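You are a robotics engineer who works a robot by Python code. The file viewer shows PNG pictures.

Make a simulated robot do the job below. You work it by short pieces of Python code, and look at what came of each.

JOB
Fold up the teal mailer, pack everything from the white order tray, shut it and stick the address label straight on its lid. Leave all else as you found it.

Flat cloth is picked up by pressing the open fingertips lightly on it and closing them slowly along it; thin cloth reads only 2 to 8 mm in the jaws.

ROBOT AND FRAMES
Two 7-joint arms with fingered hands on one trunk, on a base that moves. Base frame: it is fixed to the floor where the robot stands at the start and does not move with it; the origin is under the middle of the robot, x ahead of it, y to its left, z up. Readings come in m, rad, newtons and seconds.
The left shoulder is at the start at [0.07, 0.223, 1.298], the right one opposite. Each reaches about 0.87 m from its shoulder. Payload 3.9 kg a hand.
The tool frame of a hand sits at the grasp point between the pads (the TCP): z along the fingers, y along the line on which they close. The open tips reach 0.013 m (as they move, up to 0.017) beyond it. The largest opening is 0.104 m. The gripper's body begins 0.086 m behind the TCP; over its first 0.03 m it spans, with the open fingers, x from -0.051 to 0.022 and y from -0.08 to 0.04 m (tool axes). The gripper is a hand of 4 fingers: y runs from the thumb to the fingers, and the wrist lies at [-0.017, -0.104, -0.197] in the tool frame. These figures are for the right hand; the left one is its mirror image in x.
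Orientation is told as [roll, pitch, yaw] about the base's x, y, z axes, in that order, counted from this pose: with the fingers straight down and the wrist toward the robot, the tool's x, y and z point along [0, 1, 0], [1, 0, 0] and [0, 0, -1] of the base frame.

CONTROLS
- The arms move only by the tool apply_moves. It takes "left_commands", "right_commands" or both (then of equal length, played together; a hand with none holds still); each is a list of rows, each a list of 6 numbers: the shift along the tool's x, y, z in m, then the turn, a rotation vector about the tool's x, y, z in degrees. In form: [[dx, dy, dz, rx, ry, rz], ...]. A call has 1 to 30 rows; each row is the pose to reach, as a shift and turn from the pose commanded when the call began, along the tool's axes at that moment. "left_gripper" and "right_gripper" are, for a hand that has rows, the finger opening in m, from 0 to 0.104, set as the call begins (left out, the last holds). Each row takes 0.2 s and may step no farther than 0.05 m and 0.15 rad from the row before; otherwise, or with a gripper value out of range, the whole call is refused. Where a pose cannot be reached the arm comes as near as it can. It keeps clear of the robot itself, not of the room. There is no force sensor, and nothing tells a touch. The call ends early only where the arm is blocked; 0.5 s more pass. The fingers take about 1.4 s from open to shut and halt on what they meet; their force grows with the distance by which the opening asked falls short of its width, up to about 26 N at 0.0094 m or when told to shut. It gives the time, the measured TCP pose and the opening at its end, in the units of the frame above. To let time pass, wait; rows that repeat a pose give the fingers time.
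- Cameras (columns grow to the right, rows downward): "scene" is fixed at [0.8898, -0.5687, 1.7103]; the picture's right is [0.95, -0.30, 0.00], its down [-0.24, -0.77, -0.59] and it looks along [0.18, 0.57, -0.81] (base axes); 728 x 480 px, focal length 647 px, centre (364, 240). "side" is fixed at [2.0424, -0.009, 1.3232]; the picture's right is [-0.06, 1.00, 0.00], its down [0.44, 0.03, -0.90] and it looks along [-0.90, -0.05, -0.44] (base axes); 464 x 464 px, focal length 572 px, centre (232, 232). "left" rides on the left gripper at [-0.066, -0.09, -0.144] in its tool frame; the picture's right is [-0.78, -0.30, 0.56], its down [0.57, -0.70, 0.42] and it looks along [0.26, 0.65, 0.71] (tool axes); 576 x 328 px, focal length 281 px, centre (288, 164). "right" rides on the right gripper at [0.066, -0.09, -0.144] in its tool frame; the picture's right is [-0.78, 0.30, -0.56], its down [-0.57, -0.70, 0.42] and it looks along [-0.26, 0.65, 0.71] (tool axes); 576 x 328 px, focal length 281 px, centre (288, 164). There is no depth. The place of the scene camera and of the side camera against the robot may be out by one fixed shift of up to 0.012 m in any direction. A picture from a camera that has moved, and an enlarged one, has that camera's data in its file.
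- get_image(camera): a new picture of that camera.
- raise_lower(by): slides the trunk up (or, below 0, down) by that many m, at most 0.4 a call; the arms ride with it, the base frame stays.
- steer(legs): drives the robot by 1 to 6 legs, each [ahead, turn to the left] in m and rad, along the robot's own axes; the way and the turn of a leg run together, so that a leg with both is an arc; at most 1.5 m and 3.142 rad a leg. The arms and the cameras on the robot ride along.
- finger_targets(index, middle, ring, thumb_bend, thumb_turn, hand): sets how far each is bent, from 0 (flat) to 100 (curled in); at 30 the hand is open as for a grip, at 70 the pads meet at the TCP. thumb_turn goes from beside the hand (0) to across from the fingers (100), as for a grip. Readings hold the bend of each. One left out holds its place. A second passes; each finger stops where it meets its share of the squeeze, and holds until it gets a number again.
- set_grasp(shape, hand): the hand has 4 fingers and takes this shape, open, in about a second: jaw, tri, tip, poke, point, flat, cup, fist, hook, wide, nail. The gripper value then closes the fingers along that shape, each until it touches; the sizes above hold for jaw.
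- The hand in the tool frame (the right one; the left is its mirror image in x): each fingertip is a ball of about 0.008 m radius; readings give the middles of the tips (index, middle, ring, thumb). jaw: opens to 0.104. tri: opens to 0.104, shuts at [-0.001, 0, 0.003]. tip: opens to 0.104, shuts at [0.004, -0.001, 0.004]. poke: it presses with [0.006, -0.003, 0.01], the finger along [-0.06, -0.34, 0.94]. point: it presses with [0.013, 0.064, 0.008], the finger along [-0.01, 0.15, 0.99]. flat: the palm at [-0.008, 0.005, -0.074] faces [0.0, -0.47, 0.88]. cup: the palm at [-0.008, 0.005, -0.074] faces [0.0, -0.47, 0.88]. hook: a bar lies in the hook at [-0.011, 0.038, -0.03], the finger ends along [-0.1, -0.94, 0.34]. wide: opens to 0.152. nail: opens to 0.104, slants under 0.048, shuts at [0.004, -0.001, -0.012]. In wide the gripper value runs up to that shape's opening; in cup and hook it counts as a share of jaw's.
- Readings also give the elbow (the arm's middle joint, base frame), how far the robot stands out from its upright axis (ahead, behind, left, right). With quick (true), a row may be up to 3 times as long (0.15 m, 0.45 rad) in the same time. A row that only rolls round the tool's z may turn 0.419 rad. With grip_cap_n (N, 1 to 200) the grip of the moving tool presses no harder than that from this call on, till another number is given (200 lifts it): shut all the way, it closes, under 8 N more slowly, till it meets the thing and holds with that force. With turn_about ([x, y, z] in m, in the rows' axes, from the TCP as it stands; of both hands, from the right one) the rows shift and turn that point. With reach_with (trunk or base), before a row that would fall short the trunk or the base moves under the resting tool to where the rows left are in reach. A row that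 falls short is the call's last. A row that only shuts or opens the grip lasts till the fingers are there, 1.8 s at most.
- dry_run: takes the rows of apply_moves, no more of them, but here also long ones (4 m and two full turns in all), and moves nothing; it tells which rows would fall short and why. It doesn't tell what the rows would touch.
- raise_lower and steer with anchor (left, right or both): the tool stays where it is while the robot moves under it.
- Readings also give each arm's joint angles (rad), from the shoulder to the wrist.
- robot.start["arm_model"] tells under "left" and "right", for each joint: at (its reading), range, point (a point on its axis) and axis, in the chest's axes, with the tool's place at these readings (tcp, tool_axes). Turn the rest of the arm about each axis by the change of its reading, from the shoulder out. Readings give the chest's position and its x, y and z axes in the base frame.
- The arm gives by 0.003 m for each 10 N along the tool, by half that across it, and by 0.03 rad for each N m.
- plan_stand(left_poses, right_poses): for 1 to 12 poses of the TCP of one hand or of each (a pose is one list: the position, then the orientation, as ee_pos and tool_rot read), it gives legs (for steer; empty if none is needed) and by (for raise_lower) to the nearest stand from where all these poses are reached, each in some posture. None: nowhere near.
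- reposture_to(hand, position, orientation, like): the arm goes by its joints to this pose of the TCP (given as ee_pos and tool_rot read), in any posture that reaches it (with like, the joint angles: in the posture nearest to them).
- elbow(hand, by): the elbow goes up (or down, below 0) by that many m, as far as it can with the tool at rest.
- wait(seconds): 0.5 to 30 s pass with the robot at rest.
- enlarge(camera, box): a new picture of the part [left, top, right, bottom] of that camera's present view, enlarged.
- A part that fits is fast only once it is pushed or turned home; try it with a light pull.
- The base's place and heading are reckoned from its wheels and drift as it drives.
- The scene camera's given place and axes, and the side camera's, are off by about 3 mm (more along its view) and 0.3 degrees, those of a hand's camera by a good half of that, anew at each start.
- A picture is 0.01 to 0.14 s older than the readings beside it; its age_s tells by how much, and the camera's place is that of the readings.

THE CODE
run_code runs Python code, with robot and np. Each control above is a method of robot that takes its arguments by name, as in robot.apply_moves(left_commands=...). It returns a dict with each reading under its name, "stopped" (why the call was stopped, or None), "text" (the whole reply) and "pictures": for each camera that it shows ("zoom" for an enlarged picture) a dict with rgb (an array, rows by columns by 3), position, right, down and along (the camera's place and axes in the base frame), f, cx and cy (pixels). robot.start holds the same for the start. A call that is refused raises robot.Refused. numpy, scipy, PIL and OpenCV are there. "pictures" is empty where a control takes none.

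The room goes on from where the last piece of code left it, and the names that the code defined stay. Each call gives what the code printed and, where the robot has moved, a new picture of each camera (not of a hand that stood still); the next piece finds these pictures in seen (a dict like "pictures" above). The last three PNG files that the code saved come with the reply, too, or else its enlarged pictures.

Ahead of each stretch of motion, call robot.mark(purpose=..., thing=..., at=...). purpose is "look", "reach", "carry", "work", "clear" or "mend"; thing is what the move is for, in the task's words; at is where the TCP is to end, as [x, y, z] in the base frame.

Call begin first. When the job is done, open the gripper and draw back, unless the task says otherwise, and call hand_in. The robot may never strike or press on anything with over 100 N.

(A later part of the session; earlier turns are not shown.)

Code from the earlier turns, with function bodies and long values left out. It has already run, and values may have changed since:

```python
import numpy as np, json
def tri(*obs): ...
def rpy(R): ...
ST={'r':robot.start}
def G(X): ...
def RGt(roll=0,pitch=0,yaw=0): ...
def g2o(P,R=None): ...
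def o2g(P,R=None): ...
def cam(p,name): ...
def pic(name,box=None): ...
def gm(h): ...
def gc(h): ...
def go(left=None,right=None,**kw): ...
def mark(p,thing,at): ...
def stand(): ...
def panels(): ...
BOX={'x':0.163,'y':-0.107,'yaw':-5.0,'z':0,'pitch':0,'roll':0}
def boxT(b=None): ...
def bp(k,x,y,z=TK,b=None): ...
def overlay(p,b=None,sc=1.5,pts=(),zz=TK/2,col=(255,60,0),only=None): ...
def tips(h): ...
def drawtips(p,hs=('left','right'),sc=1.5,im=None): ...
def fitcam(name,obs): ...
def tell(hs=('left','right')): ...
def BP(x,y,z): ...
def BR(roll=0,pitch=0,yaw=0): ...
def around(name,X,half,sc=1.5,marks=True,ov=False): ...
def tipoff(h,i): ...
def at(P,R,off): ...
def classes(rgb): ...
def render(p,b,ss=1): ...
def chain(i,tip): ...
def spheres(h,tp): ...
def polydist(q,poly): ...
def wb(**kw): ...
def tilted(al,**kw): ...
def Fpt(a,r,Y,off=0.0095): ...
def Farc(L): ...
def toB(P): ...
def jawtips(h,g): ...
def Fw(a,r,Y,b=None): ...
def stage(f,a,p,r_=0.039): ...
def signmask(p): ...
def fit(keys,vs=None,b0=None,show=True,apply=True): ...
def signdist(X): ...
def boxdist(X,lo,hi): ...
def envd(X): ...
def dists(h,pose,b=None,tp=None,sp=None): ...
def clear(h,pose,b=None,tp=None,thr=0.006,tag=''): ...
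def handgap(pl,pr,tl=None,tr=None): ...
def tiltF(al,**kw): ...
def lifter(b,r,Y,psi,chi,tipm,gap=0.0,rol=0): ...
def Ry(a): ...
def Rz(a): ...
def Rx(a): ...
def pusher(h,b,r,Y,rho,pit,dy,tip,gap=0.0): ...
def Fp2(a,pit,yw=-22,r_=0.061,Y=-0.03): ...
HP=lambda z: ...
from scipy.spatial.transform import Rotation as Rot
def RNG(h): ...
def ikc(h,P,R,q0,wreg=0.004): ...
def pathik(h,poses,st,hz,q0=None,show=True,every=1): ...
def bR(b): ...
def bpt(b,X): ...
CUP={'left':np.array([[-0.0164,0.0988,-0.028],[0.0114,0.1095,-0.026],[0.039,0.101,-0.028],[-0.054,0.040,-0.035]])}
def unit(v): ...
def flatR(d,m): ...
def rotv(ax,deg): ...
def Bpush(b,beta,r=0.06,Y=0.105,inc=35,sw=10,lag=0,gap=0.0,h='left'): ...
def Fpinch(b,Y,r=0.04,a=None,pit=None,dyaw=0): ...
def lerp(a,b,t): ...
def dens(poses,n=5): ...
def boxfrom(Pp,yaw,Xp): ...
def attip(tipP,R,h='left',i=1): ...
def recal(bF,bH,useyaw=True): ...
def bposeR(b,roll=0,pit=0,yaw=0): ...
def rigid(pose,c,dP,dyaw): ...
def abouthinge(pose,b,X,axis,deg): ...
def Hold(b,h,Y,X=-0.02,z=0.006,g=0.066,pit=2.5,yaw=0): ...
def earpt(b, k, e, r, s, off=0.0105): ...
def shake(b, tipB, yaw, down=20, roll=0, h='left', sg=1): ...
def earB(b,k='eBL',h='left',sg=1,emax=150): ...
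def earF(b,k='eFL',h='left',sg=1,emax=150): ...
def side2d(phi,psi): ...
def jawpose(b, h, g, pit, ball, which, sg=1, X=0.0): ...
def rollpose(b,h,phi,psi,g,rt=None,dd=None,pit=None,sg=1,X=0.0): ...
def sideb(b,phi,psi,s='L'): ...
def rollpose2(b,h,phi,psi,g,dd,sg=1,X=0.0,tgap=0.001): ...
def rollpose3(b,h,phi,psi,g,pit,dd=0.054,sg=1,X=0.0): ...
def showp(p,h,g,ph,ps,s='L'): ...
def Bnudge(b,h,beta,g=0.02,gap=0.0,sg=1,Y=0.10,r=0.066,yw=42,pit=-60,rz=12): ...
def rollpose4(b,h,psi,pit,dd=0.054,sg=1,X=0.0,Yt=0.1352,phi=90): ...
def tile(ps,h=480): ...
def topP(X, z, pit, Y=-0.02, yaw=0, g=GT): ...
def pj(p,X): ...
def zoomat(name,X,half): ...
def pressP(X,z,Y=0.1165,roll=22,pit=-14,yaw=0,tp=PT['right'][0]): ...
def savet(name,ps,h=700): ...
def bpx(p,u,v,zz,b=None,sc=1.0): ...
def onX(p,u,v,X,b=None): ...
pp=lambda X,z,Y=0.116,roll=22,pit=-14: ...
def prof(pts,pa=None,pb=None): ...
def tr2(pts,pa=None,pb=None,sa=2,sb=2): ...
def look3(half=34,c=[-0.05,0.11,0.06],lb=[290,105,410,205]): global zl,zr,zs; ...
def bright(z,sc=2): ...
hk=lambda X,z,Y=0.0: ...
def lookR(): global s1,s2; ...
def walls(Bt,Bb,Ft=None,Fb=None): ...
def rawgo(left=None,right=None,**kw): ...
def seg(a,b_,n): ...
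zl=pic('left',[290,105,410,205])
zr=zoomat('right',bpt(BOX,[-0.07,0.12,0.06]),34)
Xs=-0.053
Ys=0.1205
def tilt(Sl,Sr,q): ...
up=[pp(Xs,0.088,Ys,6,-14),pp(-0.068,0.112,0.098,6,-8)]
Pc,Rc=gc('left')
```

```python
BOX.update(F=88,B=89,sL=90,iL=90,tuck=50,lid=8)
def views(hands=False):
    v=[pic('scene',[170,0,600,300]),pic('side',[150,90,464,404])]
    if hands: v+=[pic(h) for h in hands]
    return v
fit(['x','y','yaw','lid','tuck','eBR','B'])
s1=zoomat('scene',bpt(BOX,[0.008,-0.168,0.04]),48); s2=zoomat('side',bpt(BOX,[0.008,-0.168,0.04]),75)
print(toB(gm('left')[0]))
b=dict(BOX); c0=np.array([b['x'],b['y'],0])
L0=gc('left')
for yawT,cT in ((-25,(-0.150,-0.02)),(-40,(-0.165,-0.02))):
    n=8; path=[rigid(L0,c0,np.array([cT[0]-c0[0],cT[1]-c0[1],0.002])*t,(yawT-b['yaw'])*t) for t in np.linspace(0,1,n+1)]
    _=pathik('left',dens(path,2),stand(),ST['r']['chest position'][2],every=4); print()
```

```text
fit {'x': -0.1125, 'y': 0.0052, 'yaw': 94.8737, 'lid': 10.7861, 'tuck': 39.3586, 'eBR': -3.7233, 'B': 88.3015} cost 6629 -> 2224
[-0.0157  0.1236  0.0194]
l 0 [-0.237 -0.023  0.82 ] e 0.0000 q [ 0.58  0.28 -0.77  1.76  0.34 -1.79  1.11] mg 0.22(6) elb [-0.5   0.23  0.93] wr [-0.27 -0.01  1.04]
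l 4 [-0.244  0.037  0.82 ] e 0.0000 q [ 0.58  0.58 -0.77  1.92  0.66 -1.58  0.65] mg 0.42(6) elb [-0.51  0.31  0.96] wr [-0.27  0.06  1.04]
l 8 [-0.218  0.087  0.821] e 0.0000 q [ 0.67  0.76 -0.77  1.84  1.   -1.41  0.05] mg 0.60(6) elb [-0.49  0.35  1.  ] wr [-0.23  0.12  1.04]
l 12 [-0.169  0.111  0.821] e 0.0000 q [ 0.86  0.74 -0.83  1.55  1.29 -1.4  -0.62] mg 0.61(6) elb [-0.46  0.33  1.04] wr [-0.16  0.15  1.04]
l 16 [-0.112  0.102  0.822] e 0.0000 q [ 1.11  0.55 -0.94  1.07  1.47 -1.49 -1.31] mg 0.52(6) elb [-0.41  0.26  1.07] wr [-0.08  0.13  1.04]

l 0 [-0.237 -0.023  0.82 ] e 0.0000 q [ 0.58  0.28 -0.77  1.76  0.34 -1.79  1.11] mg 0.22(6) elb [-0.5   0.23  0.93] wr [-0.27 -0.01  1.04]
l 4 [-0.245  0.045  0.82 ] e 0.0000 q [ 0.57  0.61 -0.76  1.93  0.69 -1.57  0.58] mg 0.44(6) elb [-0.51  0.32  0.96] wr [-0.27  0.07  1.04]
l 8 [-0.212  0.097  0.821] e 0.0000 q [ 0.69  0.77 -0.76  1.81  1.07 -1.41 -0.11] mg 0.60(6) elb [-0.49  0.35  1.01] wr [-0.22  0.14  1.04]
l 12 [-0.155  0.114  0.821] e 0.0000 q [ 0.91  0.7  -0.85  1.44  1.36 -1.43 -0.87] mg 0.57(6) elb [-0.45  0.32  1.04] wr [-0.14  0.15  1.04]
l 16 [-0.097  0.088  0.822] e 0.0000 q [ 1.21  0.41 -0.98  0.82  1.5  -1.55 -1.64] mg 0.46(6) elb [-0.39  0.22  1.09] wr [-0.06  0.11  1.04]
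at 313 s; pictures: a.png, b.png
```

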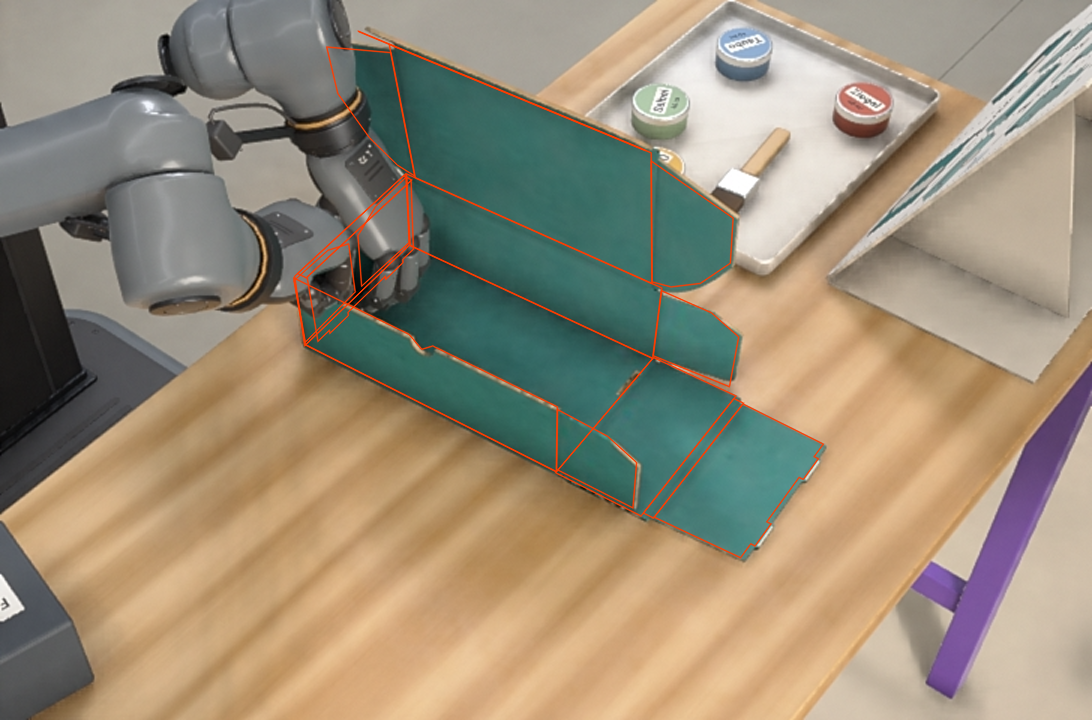

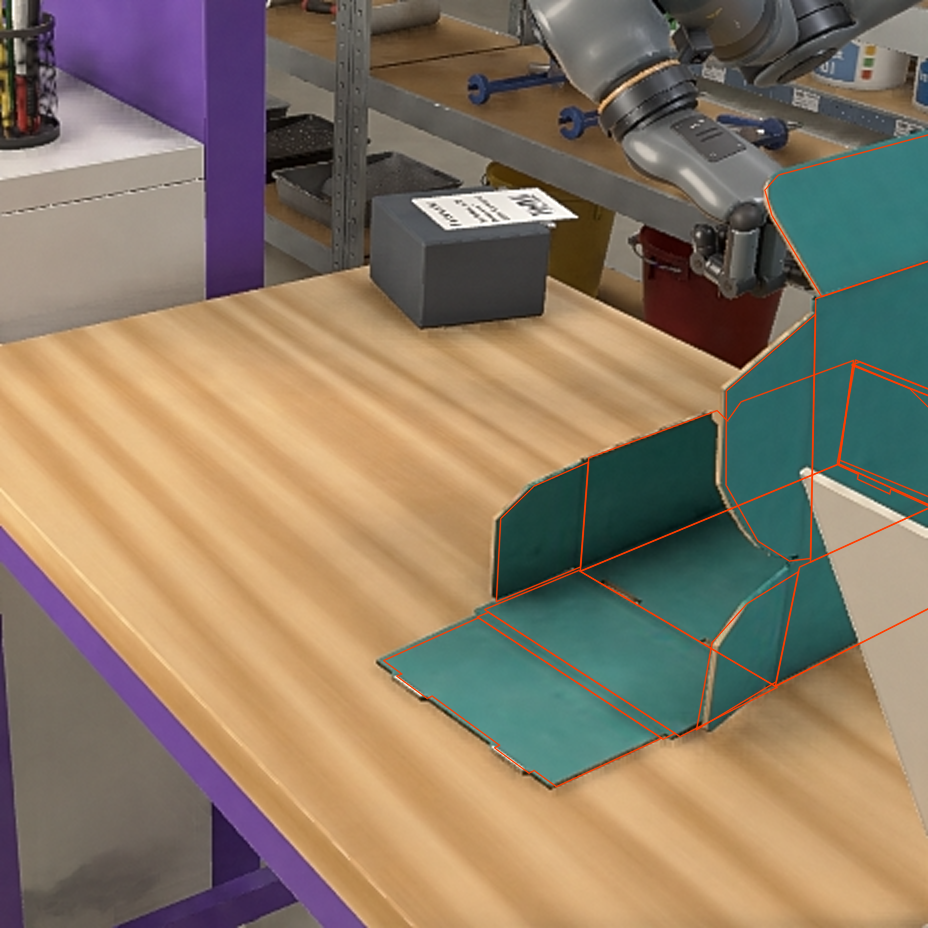

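```python
bT=dict(BOX); bT.update(x=-0.148,y=-0.05,yaw=-90,F=86,B=86,lid=0,eBR=-5)
print(CUP)
eB=earB(bT,'eBR','right',-1); eF=earF(bT,'eFR','right',-1)
hz=ST['r']['chest position'][2]
for e,p in eB+eF: print(e,np.round(p[0],3),np.round(np.degrees(rpy(p[1])) if False else Rot.from_matrix(p[1]@RGt(0,0,0).T).as_euler('xyz',degrees=True),0))
park=(eB[0][1][0]+[-0.10,-0.09,0.10],eB[0][1][1])
R0=gc('right')
mid=(np.array([-0.30,-0.28,0.98]),lerp(R0,park,0.45)[1])
out=pathik('right',dens([R0,mid,park]+[p for e,p in eB],3),stand(),hz,every=3)
```

```text
{'left': array([[-0.0164,  0.0988, -0.028 ],
       [ 0.0114,  0.1095, -0.026 ],
       [ 0.039 ,  0.101 , -0.028 ],
       [-0.054 ,  0.04  , -0.035 ]]), 'right': array([[ 0.0164,  0.0988, -0.028 ],
       [-0.0114,  0.1095, -0.026 ],
       [-0.039 ,  0.101 , -0.028 ],
       [ 0.054 ,  0.04  , -0.035 ]])}
-11 [-0.417 -0.129  0.887] [91. 15.  1.]
0 [-0.42  -0.108  0.889] [90. 16. -1.]
15 [-0.416 -0.086  0.894] [89. 19. -6.]
30 [-0.409 -0.065  0.899] [ 87.  21. -11.]
50 [-0.397 -0.043  0.9  ] [ 87.  21. -15.]
70 [-0.38  -0.025  0.901] [ 87.  21. -19.]
90 [-0.359 -0.013  0.901] [ 87.  21. -23.]
110 [-0.337 -0.007  0.901] [ 87.  21. -27.]
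130 [-0.314 -0.006  0.901] [ 87.  21. -32.]
150 [-0.292 -0.01   0.9  ] [ 87.  21. -38.]
0 [-0.408  0.11   0.87 ] [ 66.  12. -19.]
15 [-0.411  0.091  0.871] [ 66.  12. -19.]
30 [-0.408  0.076  0.872] [ 66.  12. -19.]
50 [-0.4    0.059  0.873] [ 66.  12. -19.]
70 [-0.386  0.047  0.874] [ 66.  12. -19.]
90 [-0.371  0.04   0.875] [ 66.  12. -19.]
110 [-0.353  0.039  0.875] [ 66.  12. -19.]
130 [-0.337  0.045  0.874] [ 66.  12. -19.]
150 [-0.324  0.055  0.874] [ 66.  12. -19.]
r 0 [-0.185 -0.128  0.902] e 0.0000 q [ 0.81  0.67 -0.51  1.49  1.68 -1.52 -0.9 ] mg 0.49(6) elb [-0.46 -0.39  1.02] wr [-0.14 -0.26  1.08]
r 3 [-0.3  -0.28  0.98] e 0.0000 q [ 0.19  1.04  0.06  1.77  2.26 -1.46 -0.3 ] mg 0.55(6) elb [-0.62 -0.51  1.02] wr [-0.27 -0.49  1.06]
r 6 [-0.517 -0.219  0.987] e 0.0317 q [-1.12  0.84  0.53  2.48  2.62 -0.94  0.08] mg 0.03(1) elb [-0.92 -0.45  1.09] wr [-0.59 -0.44  0.96]
r 9 [-0.417 -0.129  0.887] e 0.0000 q [-0.52  1.16 -0.21  2.38  2.56 -0.29 -0.02] mg 0.13(4) elb [-0.77 -0.52  1.05] wr [-0.52 -0.33  0.89]
r 12 [-0.42  -0.108  0.889] e 0.0000 q [-0.49  1.17 -0.3   2.45  2.44 -0.15  0.08] mg 0.06(4) elb [-0.77 -0.52  1.04] wr [-0.53 -0.3   0.9 ]
r 15 [-0.416 -0.086  0.894] e 0.0000 q [-0.34  1.24 -0.43  2.48  2.83  0.06 -0.22] mg 0.03(4) elb [-0.73 -0.53  1.05] wr [-0.54 -0.27  0.92]
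r 18 [-0.409 -0.065  0.899] e 0.0110 q [-0.23  1.19 -0.55  2.48  2.83  0.2  -0.23] mg 0.03(4) elb [-0.72 -0.52  1.03] wr [-0.54 -0.24  0.91]
r 21 [-0.397 -0.043  0.9  ] e 0.0099 q [-0.16  1.08 -0.64  2.48  2.83  0.35 -0.29] mg 0.03(4) elb [-0.71 -0.5   1.  ] wr [-0.54 -0.21  0.92]
r 24 [-0.38  -0.025  0.901] e 0.0041 q [-0.07  0.99 -0.72  2.48  2.83  0.52 -0.32] mg 0.03(4) elb [-0.69 -0.49  0.98] wr [-0.54 -0.18  0.93]
r 27 [-0.359 -0.013  0.901] e 0.0000 q [ 0.03  0.93 -0.79  2.46  2.81  0.67 -0.29] mg 0.05(4) elb [-0.66 -0.48  0.96] wr [-0.53 -0.16  0.93]
r 30 [-0.337 -0.007  0.901] e 0.0000 q [ 0.1   0.86 -0.83  2.42  2.77  0.77 -0.26] mg 0.09(5) elb [-0.64 -0.46  0.95] wr [-0.52 -0.14  0.93]
r 33 [-0.314 -0.006  0.901] e 0.0000 q [ 0.14  0.78 -0.84  2.38  2.73  0.86 -0.25] mg 0.13(5) elb [-0.63 -0.45  0.94] wr [-0.5  -0.12  0.93]
r 36 [-0.292 -0.01   0.9  ] e 0.0000 q [ 0.14  0.7  -0.83  2.33  2.67  0.95 -0.25] mg 0.18(4) elb [-0.63 -0.43  0.92] wr [-0.49 -0.1   0.93]
at 313 s; pictures: none, as the robot has not moved
```

```python
qE=np.array([-0.3,1.1,-0.3,2.2,2.5,-0.2,0.0]); qH=np.array([1.0,0.5,-0.6,1.1,1.5,-1.6,-0.9])
def evalp(h,poses,st,hz,q0):
    o=pathik(h,poses,st,hz,q0=q0,show=False); return round(max(e for q,e,m in o),4),round(min(m for q,e,m in o),2),round(min(q[3] for q,e,m in o),2)
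sx,sy,sh=stand()
for stx in (-0.761,-0.82):
  for hz in (1.155,1.26):
    for (x,y,yaw) in ((-0.148,-0.05,-90),(-0.148,0.0,-90),(-0.148,0.0,-80),(-0.14,0.02,-72),(-0.10,0.0,-85)):
        bb=dict(bT); bb.update(x=x,y=y,yaw=yaw)
        eB=[p for e,p in earB(bb,'eBR','right',-1)]; eF=[p for e,p in earF(bb,'eFR','right',-1)]
        print(stx,hz,x,y,yaw,'eB',evalp('right',dens(eB,2),(stx,sy,0),hz,qE),'eF',evalp('right',dens(eF,2),(stx,sy,0),hz,qE),'H',evalp('left',[Hold(bb,'left',0.018,-0.024,0.0045,0.06)]*3,(stx,sy,0),hz,qH))
```

```text
-0.761 1.155 -0.148 -0.05 -90 eB (np.float64(0.0105), np.float64(0.03), np.float64(2.33)) eF (np.float64(0.0274), np.float64(0.03), np.float64(2.27)) H (np.float64(0.0), np.float64(0.68), np.float64(1.29))
-0.761 1.155 -0.148 0.0 -90 eB (np.float64(0.0071), np.float64(0.03), np.float64(2.24)) eF (np.float64(0.0273), np.float64(0.03), np.float64(2.16)) H (np.float64(0.0), np.float64(0.65), np.float64(1.32))
-0.761 1.155 -0.148 0.0 -80 eB (np.float64(0.0), np.float64(0.03), np.float64(2.28)) eF (np.float64(0.0201), np.float64(0.03), np.float64(2.24)) H (np.float64(0.0), np.float64(0.71), np.float64(1.48))
-0.761 1.155 -0.14 0.02 -72 eB (np.float64(0.0), np.float64(0.05), np.float64(2.12)) eF (np.float64(0.0144), np.float64(0.03), np.float64(2.23)) H (np.float64(0.0), np.float64(0.74), np.float64(1.55))
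-0.761 1.155 -0.1 0.0 -85 eB (np.float64(0.0), np.float64(0.05), np.float64(2.16)) eF (np.float64(0.0305), np.float64(0.03), np.float64(2.07)) H (np.float64(0.0), np.float64(0.69), np.float64(1.07))
-0.761 1.26 -0.148 -0.05 -90 eB (np.float64(0.0), np.float64(0.24), np.float64(2.06)) eF (np.float64(0.0), np.float64(0.03), np.float64(2.03)) H (np.float64(0.0), np.float64(0.74), np.float64(0.99))
-0.761 1.26 -0.148 0.0 -90 eB (np.float64(0.0), np.float64(0.26), np.float64(1.98)) eF (np.float64(0.0019), np.float64(0.03), np.float64(1.93)) H (np.float64(0.0), np.float64(0.79), np.float64(1.03))
-0.761 1.26 -0.148 0.0 -80 eB (np.float64(0.0), np.float64(0.28), np.float64(1.96)) eF (np.float64(0.0), np.float64(0.03), np.float64(2.01)) H (np.float64(0.0), np.float64(0.87), np.float64(1.22))
-0.761 1.26 -0.14 0.02 -72 eB (np.float64(0.0), np.float64(0.34), np.float64(1.8)) eF (np.float64(0.0), np.float64(0.37), np.float64(1.96)) H (np.float64(0.0), np.float64(0.91), np.float64(1.31))
-0.761 1.26 -0.1 0.0 -85 eB (np.float64(0.0), np.float64(0.35), np.float64(1.91)) eF (np.float64(0.0055), np.float64(0.03), np.float64(1.85)) H (np.float64(0.0), np.float64(0.58), np.float64(0.62))
-0.82 1.155 -0.148 -0.05 -90 eB (np.float64(0.0), np.float64(0.06), np.float64(2.18)) eF (np.float64(0.031), np.float64(0.03), np.float64(2.09)) H (np.float64(0.0), np.float64(0.69), np.float64(0.75))
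-0.82 1.155 -0.148 0.0 -90 eB (np.float64(0.0), np.float64(0.06), np.float64(2.09)) eF (np.float64(0.0383), np.float64(0.03), np.float64(2.01)) H (np.float64(0.0), np.float64(0.65), np.float64(0.81))
-0.82 1.155 -0.148 0.0 -80 eB (np.float64(0.0), np.float64(0.03), np.float64(2.14)) eF (np.float64(0.0269), np.float64(0.03), np.float64(2.08)) H (np.float64(0.0), np.float64(0.73), np.float64(1.09))
-0.82 1.155 -0.14 0.02 -72 eB (np.float64(0.0), np.float64(0.08), np.float64(1.95)) eF (np.float64(0.0121), np.float64(0.03), np.float64(2.08)) H (np.float64(0.0), np.float64(0.77), np.float64(1.2))
-0.82 1.155 -0.1 0.0 -85 eB (np.float64(0.0048), np.float64(0.03), np.float64(1.98)) eF (np.float64(0.0346), np.float64(0.03), np.float64(1.88)) H (np.float64(0.0109), np.float64(0.33), np.float64(0.36))
-0.82 1.26 -0.148 -0.05 -90 eB (np.float64(0.0), np.float64(0.34), np.float64(1.93)) eF (np.float64(0.0052), np.float64(0.03), np.float64(1.87)) H (np.float64(0.0147), np.float64(0.33), np.float64(0.36))
-0.82 1.26 -0.148 0.0 -90 eB (np.float64(0.0), np.float64(0.37), np.float64(1.84)) eF (np.float64(0.0102), np.float64(0.03), np.float64(1.77)) H (np.float64(0.0119), np.float64(0.33), np.float64(0.36))
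-0.82 1.26 -0.148 0.0 -80 eB (np.float64(0.0), np.float64(0.35), np.float64(1.82)) eF (np.float64(0.0), np.float64(0.21), np.float64(1.8)) H (np.float64(0.0), np.float64(0.64), np.float64(0.67))
-0.82 1.26 -0.14 0.02 -72 eB (np.float64(0.0), np.float64(0.4), np.float64(1.63)) eF (np.float64(0.0), np.float64(0.39), np.float64(1.82)) H (np.float64(0.0), np.float64(0.79), np.float64(0.87))
-0.82 1.26 -0.1 0.0 -85 eB (np.float64(0.0), np.float64(0.29), np.float64(1.74)) eF (np.float64(0.007), np.float64(0.03), np.float64(1.67)) H (np.float64(0.0339), np.float64(0.33), np.float64(0.36))
at 313 s; pictures: none, as the robot has not moved
```

```python
HYs=0.1248
def side2d(phi,psi):
    a=np.radians; O=np.array([HYs,0.0015]); d=lambda t:np.array([np.cos(a(t)),np.sin(a(t))]); no=lambda t:np.array([np.sin(a(t)),-np.cos(a(t))])
    T1=O+0.0748*d(phi); T2=T1+0.0075*d(phi+psi/2)
    return O,T1,T2,d,no
def rollseq(bb,h='right',sg=-1,X=0.0):
    s=[('under',jawpose(bb,h,0.058,-88,(0.250,-0.034),1,sg,X),0.058)]
    for ph,ps in ((0,0),(12,10),(24,21),(36,32),(48,44)): s.append(((ph,ps),rollpose(bb,h,ph,ps,0.058,dd=0.042,pit=-88,sg=sg,X=X)[0],0.058))
    for ph,ps in ((80,13),(90,55),(90,92)): s.append(((ph,ps),rollpose2(bb,h,ph,ps,0.07,0.054,sg,X)[0],0.07))
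    for ps,pit in ((112,-20),(132,-7),(150,3),(166,10)):
        p,g=rollpose4(bb,h,ps,pit,0.054,sg,X,Yt=0.1385); s.append(((90,ps),p,g))
    return s
bT.update(x=-0.143,y=0.0,yaw=-75)
S=rollseq(bT)
for k,p,g in S: print(k,np.round(p[0],3),np.round(Rot.from_matrix(p[1]@RGt(0,0,0).T).as_euler('xyz',degrees=True),0),round(g,3),np.round(bR(bT).T@(p[0]+p[1]@jawtips('right',g)[3]-bpt(bT,[0,0,0])),3),np.round(bR(bT).T@(p[0]+p[1]@jawtips('right',g)[1]-bpt(bT,[0,0,0])),3))
qU=np.array([-0.3,0.4,0.0,1.9,0.0,0.0,0.0])
for hz in (1.155,1.21,1.26):
    o=pathik('right',dens([p for k,p,g in S],3),(sx,sy,0),hz,q0=qU,every=6); print()
    eB=[p for e,p in earB(bT,'eBR','right',-1)]; eF=[p for e,p in earF(bT,'eFR','right',-1)]
    print(hz,'eB',evalp('right',dens(eB,2),(sx,sy,0),hz,qE),'eF',evalp('right',dens(eF,2),(sx,sy,0),hz,qE))
```

```text
under [-0.39  -0.066  0.73 ] [  0. -88.  15.] 0.058 [ 0.    -0.255 -0.108] [ 0.011 -0.25  -0.034]
(0, 0) [-0.389 -0.066  0.756] [  0. -88.  15.] 0.058 [ 0.    -0.254 -0.083] [ 0.011 -0.249 -0.008]
(12, 10) [-0.387 -0.066  0.79 ] [  0. -88.  15.] 0.058 [ 0.    -0.253 -0.049] [ 0.011 -0.248  0.026]
(24, 21) [-0.376 -0.062  0.823] [  0. -88.  15.] 0.058 [ 0.    -0.241 -0.016] [ 0.011 -0.236  0.059]
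(36, 32) [-0.356 -0.057  0.851] [  0. -88.  15.] 0.058 [ 0.    -0.22   0.012] [ 0.011 -0.215  0.087]
(48, 44) [-0.328 -0.049  0.871] [  0. -88.  15.] 0.058 [-0.    -0.191  0.032] [ 0.011 -0.186  0.106]
(80, 13) [-0.287 -0.039  0.895] [ 180.  -90. -165.] 0.07 [ 0.    -0.147  0.051] [ 0.011 -0.145  0.137]
(90, 55) [-0.252 -0.029  0.892] [  0. -52.  15.] 0.07 [-0.    -0.138  0.055] [ 0.011 -0.083  0.122]
(90, 92) [-0.242 -0.027  0.869] [  0. -35.  15.] 0.07 [-0.    -0.137  0.042] [ 0.011 -0.065  0.09 ]
(90, 112) [-0.242 -0.027  0.861] [  0. -20.  15.] 0.062 [-0.    -0.139  0.045] [ 0.011 -0.065  0.07 ]
(90, 132) [-0.244 -0.027  0.852] [-0. -7. 15.] 0.051 [ 0.    -0.139  0.044] [ 0.011 -0.071  0.051]
(90, 150) [-0.249 -0.028  0.843] [-0.  3. 15.] 0.04 [-0.    -0.138  0.041] [ 0.011 -0.082  0.036]
(90, 166) [-0.255 -0.03   0.836] [-0. 10. 15.] 0.028 [ 0.    -0.138  0.036] [ 0.011 -0.095  0.027]
r 0 [-0.39  -0.066  0.73 ] e 0.0000 q [-0.44  0.03 -0.67  1.25  0.08  1.33 -0.33] mg 0.43(2) elb [-0.79 -0.24  0.88] wr [-0.58 -0.13  0.63]
r 6 [-0.387 -0.066  0.79 ] e 0.0000 q [-0.51  0.17 -0.77  1.58  0.18  1.16 -0.44] mg 0.57(2) elb [-0.82 -0.28  0.89] wr [-0.58 -0.13  0.69]
r 12 [-0.356 -0.057  0.851] e 0.0000 q [-0.48  0.23 -0.81  1.82  0.29  0.97 -0.54] mg 0.63(2) elb [-0.82 -0.29  0.89] wr [-0.54 -0.13  0.75]
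r 18 [-0.287 -0.039  0.895] e 0.0000 q [-0.29  0.18 -0.78  1.82  0.42  0.84 -0.63] mg 0.58(2) elb [-0.76 -0.29  0.87] wr [-0.47 -0.11  0.79]
r 24 [-0.242 -0.027  0.869] e 0.0000 q [-0.36 -0.28 -0.65  2.02 -0.56 -0.61  0.13] mg 0.12(2) elb [-0.76 -0.16  0.89] wr [-0.43 -0.09  0.97]
r 30 [-0.244 -0.027  0.852] e 0.0000 q [ 0.14 -0.03 -0.65  1.97 -0.25 -1.39  0.4 ] mg 0.37(2) elb [-0.63 -0.23  0.87] wr [-0.36 -0.08  1.03]
r 36 [-0.255 -0.03   0.836] e 0.0000 q [ 0.36  0.07 -0.65  1.88  0.05 -1.68  0.53] mg 0.32(6) elb [-0.56 -0.25  0.89] wr [-0.32 -0.06  1.05]

1.155 eB (np.float64(0.0), np.float64(0.03), np.float64(2.16)) eF (np.float64(0.0154), np.float64(0.03), np.float64(2.26))
r 0 [-0.39  -0.066  0.73 ] e 0.0000 q [-0.26 -0.05 -0.65  0.87  0.12  1.54 -0.32] mg 0.35(2) elb [-0.74 -0.22  0.93] wr [-0.58 -0.13  0.63]
r 6 [-0.387 -0.066  0.79 ] e 0.0000 q [-0.4   0.11 -0.76  1.3   0.2   1.32 -0.41] mg 0.51(2) elb [-0.79 -0.26  0.94] wr [-0.58 -0.13  0.69]
r 12 [-0.356 -0.057  0.851] e 0.0000 q [-0.41  0.19 -0.8   1.58  0.29  1.11 -0.5 ] mg 0.59(2) elb [-0.79 -0.29  0.94] wr [-0.54 -0.13  0.75]
r 18 [-0.287 -0.039  0.895] e 0.0000 q [-0.23  0.17 -0.8   1.61  0.42  1.   -0.58] mg 0.57(2) elb [-0.74 -0.28  0.92] wr [-0.47 -0.11  0.79]
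r 24 [-0.242 -0.027  0.869] e 0.0000 q [-0.43 -0.33 -0.59  1.9  -0.52 -0.43  0.06] mg 0.07(2) elb [-0.77 -0.14  0.95] wr [-0.43 -0.09  0.97]
r 30 [-0.244 -0.027  0.852] e 0.0000 q [ 0.05 -0.03 -0.65  1.88 -0.29 -1.23  0.4 ] mg 0.37(2) elb [-0.65 -0.23  0.92] wr [-0.36 -0.08  1.03]
r 36 [-0.255 -0.03   0.836] e 0.0000 q [ 0.29  0.07 -0.68  1.79  0.01 -1.53  0.52] mg 0.47(6) elb [-0.59 -0.26  0.94] wr [-0.32 -0.06  1.05]

1.21 eB (np.float64(0.0), np.float64(0.16), np.float64(2.01)) eF (np.float64(0.0002), np.float64(0.03), np.float64(2.15))
r 0 [-0.39  -0.066  0.73 ] e 0.0038 q [ 0.22 -0.09 -1.9   0.36  1.55  1.96 -0.44] mg 0.05(6) elb [-0.64 -0.2   0.98] wr [-0.58 -0.14  0.64]
r 6 [-0.387 -0.066  0.79 ] e 0.0000 q [-0.2   0.12 -0.93  1.02  0.44  1.51 -0.48] mg 0.50(6) elb [-0.74 -0.27  0.97] wr [-0.58 -0.13  0.69]
r 12 [-0.356 -0.057  0.851] e 0.0000 q [-0.25  0.22 -0.91  1.37  0.46  1.28 -0.55] mg 0.62(2) elb [-0.75 -0.3   0.98] wr [-0.54 -0.13  0.75]
r 18 [-0.287 -0.039  0.895] e 0.0000 q [-0.11  0.19 -0.89  1.4   0.54  1.18 -0.6 ] mg 0.59(2) elb [-0.71 -0.29  0.97] wr [-0.47 -0.11  0.79]
r 24 [-0.242 -0.027  0.869] e 0.0000 q [-0.44 -0.37 -0.52  1.77 -0.49 -0.28  0.01] mg 0.03(2) elb [-0.77 -0.14  1.01] wr [-0.43 -0.09  0.97]
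r 30 [-0.244 -0.027  0.852] e 0.0000 q [-0.   -0.04 -0.64  1.77 -0.33 -1.07  0.42] mg 0.36(2) elb [-0.67 -0.23  0.97] wr [-0.36 -0.08  1.03]
r 36 [-0.255 -0.03   0.836] e 0.0000 q [ 0.24  0.07 -0.69  1.68 -0.02 -1.39  0.52] mg 0.47(2) elb [-0.6  -0.26  0.98] wr [-0.32 -0.06  1.05]

1.26 eB (np.float64(0.0), np.float64(0.31), np.float64(1.85)) eF (np.float64(0.0), np.float64(0.05), np.float64(2.02))
at 313 s; pictures: none, as the robot has not moved
```

```python
print(RNG('left'))
hz=ST['r']['chest position'][2]
b=dict(BOX); c0=np.array([b['x'],b['y'],0]); L0=gc('left')
def turnpath(L0,c0,yaw0,yawT,cT,n=16,dz=0.002):
    out=[]
    for t in np.linspace(0,1,n+1):
        s=t**1.5
        out.append(rigid(L0,c0,np.array([(cT[0]-c0[0])*s,(cT[1]-c0[1])*t,dz*min(1,4*t)]),(yawT-yaw0)*t))
    return out
for cT in ((-0.175,0.0),(-0.19,0.0)):
    path=turnpath(L0,c0,b['yaw'],-75,cT)
    _=pathik('left',path,stand(),hz,every=4); print()
r=go(left=path[1:],dry=True,step=0.03)
```

```text
[[-1.1519  2.9671]
 [-0.4014  2.5656]
 [-2.5656  2.5656]
 [ 0.0349  2.5133]
 [-2.8623  2.8623]
 [-2.0071  2.0071]
 [-3.002   3.002 ]]
l 0 [-0.237 -0.023  0.82 ] e 0.0000 q [ 0.58  0.28 -0.77  1.76  0.34 -1.79  1.11] mg 0.22(6) elb [-0.5   0.23  0.93] wr [-0.27 -0.01  1.04]
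l 4 [-0.231  0.068  0.822] e 0.0000 q [ 0.58  0.65 -0.72  1.9   0.78 -1.52  0.37] mg 0.49(6) elb [-0.51  0.33  0.97] wr [-0.25  0.1   1.04]
l 8 [-0.173  0.124  0.822] e 0.0000 q [ 0.78  0.74 -0.75  1.59  1.23 -1.43 -0.56] mg 0.58(6) elb [-0.47  0.34  1.02] wr [-0.17  0.16  1.04]
l 12 [-0.099  0.117  0.822] e 0.0000 q [ 1.14  0.49 -0.9   0.93  1.45 -1.55 -1.52] mg 0.46(6) elb [-0.4   0.25  1.07] wr [-0.07  0.14  1.04]
l 16 [-0.057  0.049  0.822] e 0.0236 q [ 1.4   0.14 -1.17  0.36  1.58 -1.56 -2.37] mg 0.33(4) elb [-0.39  0.12  1.12] wr [-0.05  0.05  1.05]

l 0 [-0.237 -0.023  0.82 ] e 0.0000 q [ 0.58  0.28 -0.77  1.76  0.34 -1.79  1.11] mg 0.22(6) elb [-0.5   0.23  0.93] wr [-0.27 -0.01  1.04]
l 4 [-0.233  0.068  0.822] e 0.0000 q [ 0.58  0.65 -0.72  1.91  0.78 -1.52  0.38] mg 0.49(6) elb [-0.51  0.33  0.97] wr [-0.25  0.1   1.04]
l 8 [-0.179  0.124  0.822] e 0.0000 q [ 0.77  0.75 -0.75  1.62  1.22 -1.43 -0.55] mg 0.58(6) elb [-0.47  0.34  1.02] wr [-0.17  0.16  1.04]
l 12 [-0.109  0.117  0.822] e 0.0000 q [ 1.1   0.53 -0.9   1.02  1.45 -1.55 -1.48] mg 0.46(6) elb [-0.41  0.26  1.07] wr [-0.08  0.14  1.04]
l 16 [-0.072  0.049  0.822] e 0.0140 q [ 1.4   0.14 -1.16  0.36  1.58 -1.59 -2.36] mg 0.33(4) elb [-0.39  0.12  1.11] wr [-0.05  0.05  1.05]

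DRY 25 left hand would fall short: row 22, 23, 24, 25 (row 22: the arm is stretched; short by 0.003 m and 0.017 rad; no clear posture reaches the last pose from here; it does with the base 0.1 m ahead and 0.0 to the left; it does with the tool turned by [-0.297, -0.436, 0.0] rad about the base axes; with reach_with the robot looks for a place from which the rows are in reach)
left fingertips at the last pose, as now bent (base frame): [[1.236, 0.292, 0.814], [1.224, 0.277, 0.813], [1.211, 0.262, 0.816], [1.249, 0.274, 0.823]]
at 313 s; pictures: scene, side
```

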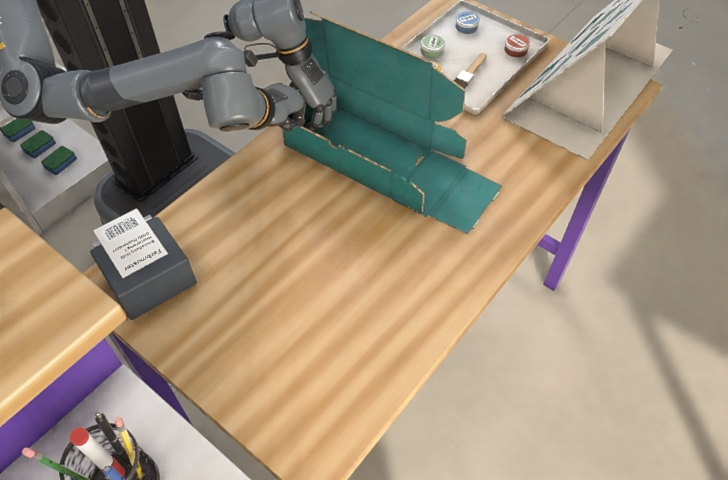

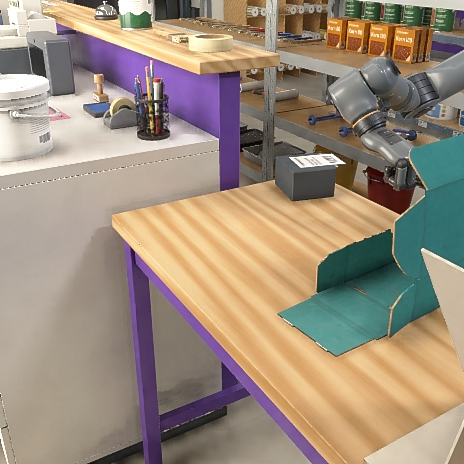

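```python
X=bp('tuck',0.0723+0.0753+0.141+0.06,0.10,0.0015,BOX)
savet('a.png',[zoomat('scene',X,40)],800); savet('b.png',[pic('right')],800)
_=clear('left',gm('left'),BOX,thr=0.012)
```

```text
left base/idx2:8 base/idx3:5 base/idxT:1 base/mid2:4 base/mid3:1 base/midT:-1 base/ring2:8 base/ring3:6 base/ringT:3 base/thT:12 tuck/wrist:7 eFL/idx3:8 eFL/idxT:1 eFL/mid3:9 eFL/midT:2 eFL/th1:-1 eFL/th2:-2 eFL/th3:-0 eFL/thT:1 eBL/mid3:11 eBL/midT:5 eBL/ring3:8 eBL/ringT:2 oL/idx3:8 oL/idxT:1 oL/mid3:9 oL/midT:2 oL/ring3:8 oL/ringT:2 oL/th1:-5 oL/th2:-3 oL/th3:-0 oL/thT:1 sL/th1:-3 sL/th2:-1 iL/idx2:6 iL/idx3:-1 iL/idxT:-8 iL/mid2:8 iL/mid3:0 iL/midT:-7 iL/ring2:6 iL/ring3:-0 iL/ringT:-7 iL/th1:4 iL/th2:6 iL/th3:8 iL/thT:10 table/idx2:11 table/idx3:8 table/idxT:4 table/mid2:7 table/mid3:4 table/midT:2 table/ring2:11 table/ring3:9 table/ringT:6 table/thT:12
at 313 s; pictures: a.png, b.png
```

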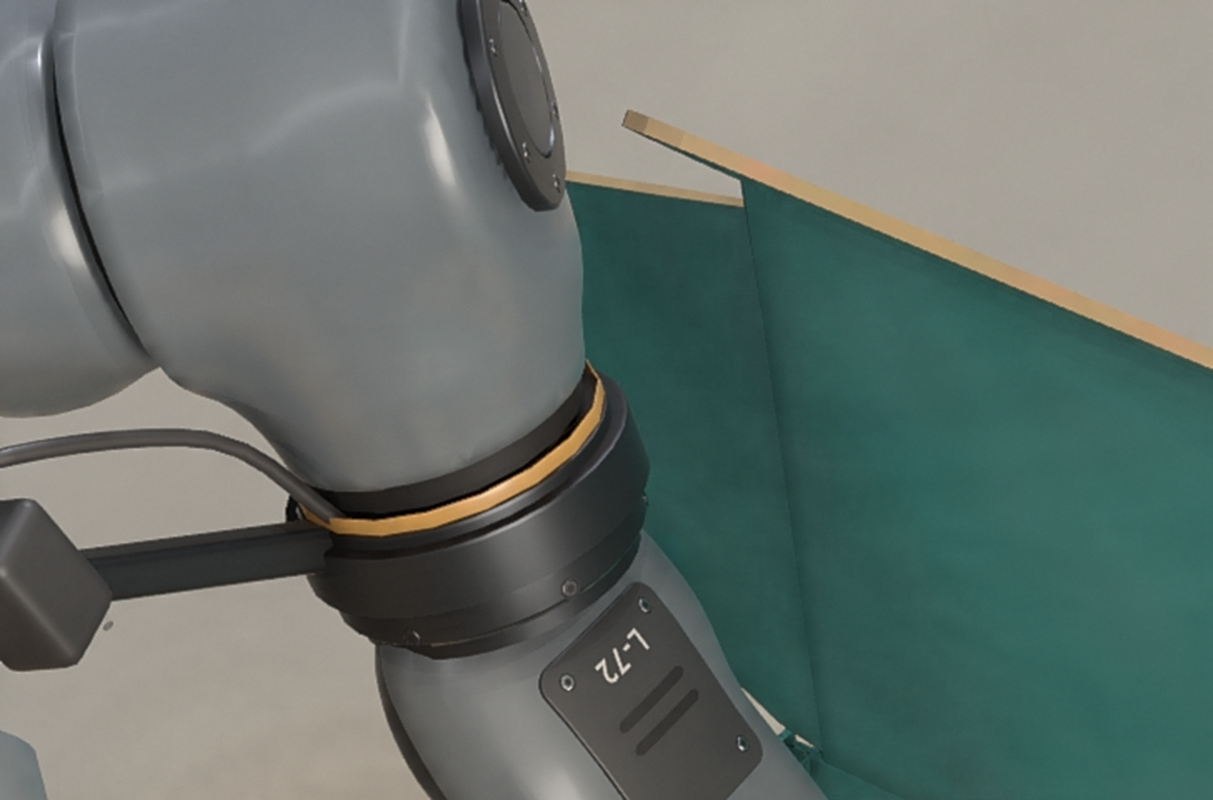

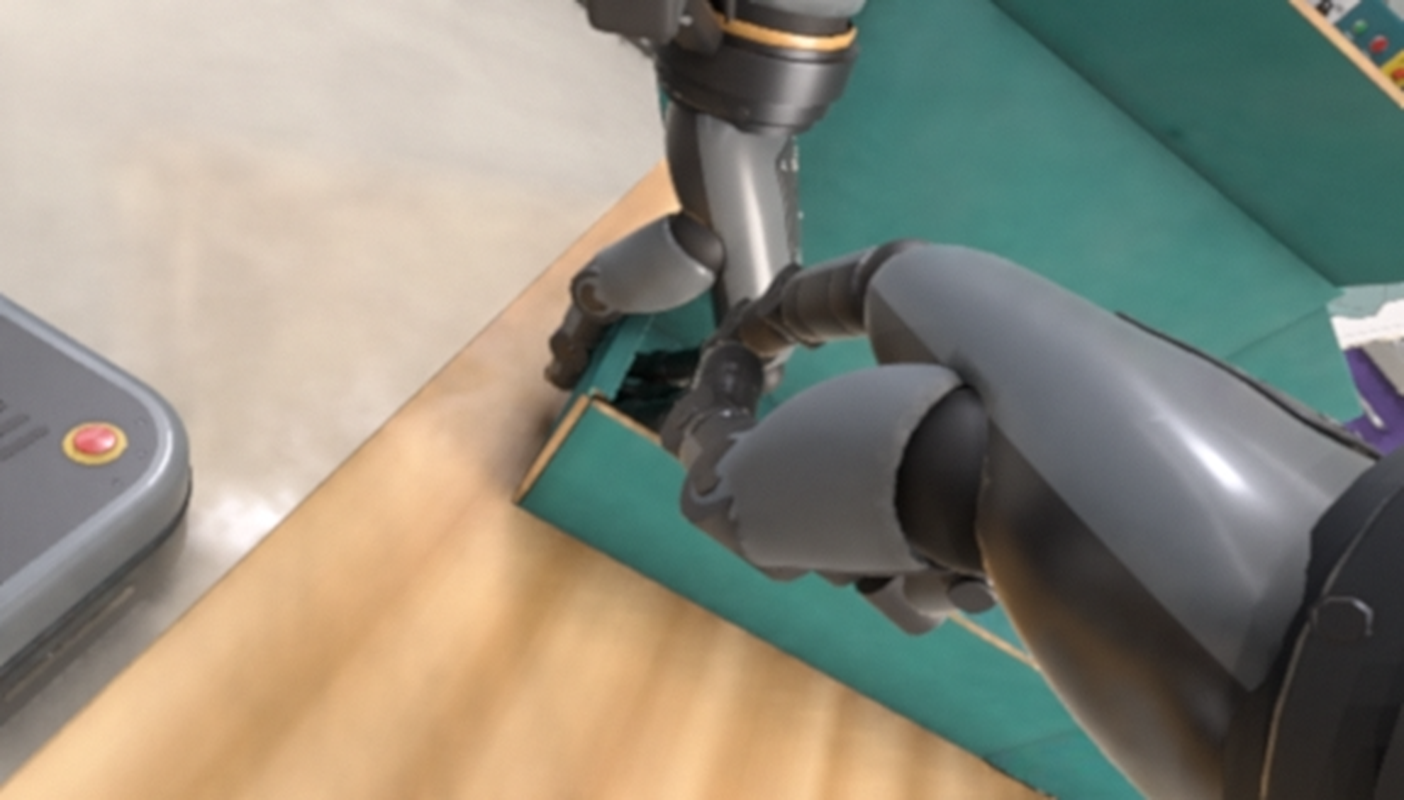

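```python
tell()
print(BOX, bT)
```

```text
left P [-0.2343 -0.0209  0.8204] rpy [ 0.1 18.7  8.4] err mm [2.8 1.6 0.7] gap 0.0132 bend [66.0, 64.0, 64.0, 65.0, 100.0] q [ 0.55  0.22 -0.72  1.74  0.27 -1.8   1.04] elb [-0.52  0.21  0.92]
right P [-0.185  -0.1266  0.9017] rpy [ 6.5 -7.7 94.2] err mm [ 0.1  1.5 -0.7] gap 0.096 bend [30.0, 100.0, 100.0, 100.0, 87.0] q [ 0.8   0.62 -0.45  1.49  1.62 -1.57 -0.89] elb [-0.46 -0.39  1.02]
t 313.4 chest z 1.154
{'x': np.float64(-0.11254964308461046), 'y': np.float64(0.005215083743957987), 'yaw': np.float64(94.87370175557442), 'z': 0, 'pitch': 0, 'roll': 0, 'F': 88, 'B': np.float64(88.30147586500723), 'lid': np.float64(10.786060267011232), 'tuck': np.float64(39.35864513871566), 'eFL': 90, 'eBL': 90, 'oL': 90, 'sL': 90, 'iL': 90, 'dL': 0, 'eFR': 0.0, 'eBR': np.float64(-3.7233280056651834), 'oR': 0.0, 'sR': 0.0, 'iR': 0.0, 'dR': np.float64(-0.3352271616421898)} {'x': -0.143, 'y': 0.0, 'yaw': -75, 'z': 0, 'pitch': 0, 'roll': 0, 'F': 86, 'B': 86, 'lid': 0, 'tuck': np.float64(39.35864513871566), 'eFL': 90, 'eBL': 90, 'oL': 90, 'sL': 90, 'iL': 90, 'dL': 0, 'eFR': 0.0, 'eBR': -5, 'oR': 0.0, 'sR': 0.0, 'iR': 0.0, 'dR': np.float64(-0.3352271616421898)}
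at 313 s; pictures: none, as the robot has not moved
```

```python
savet('a.png',[pic('scene'),pic('side')],700)
savet('b.png',[pic('left'),pic('right')],520)
savet('c.png',[zoomat('scene',bpt(BOX,[0.05,0,0.04]),110),zoomat('side',bpt(BOX,[0.05,0,0.04]),120)],900)
```

```text
at 313 s; pictures: a.png, b.png, c.png
```

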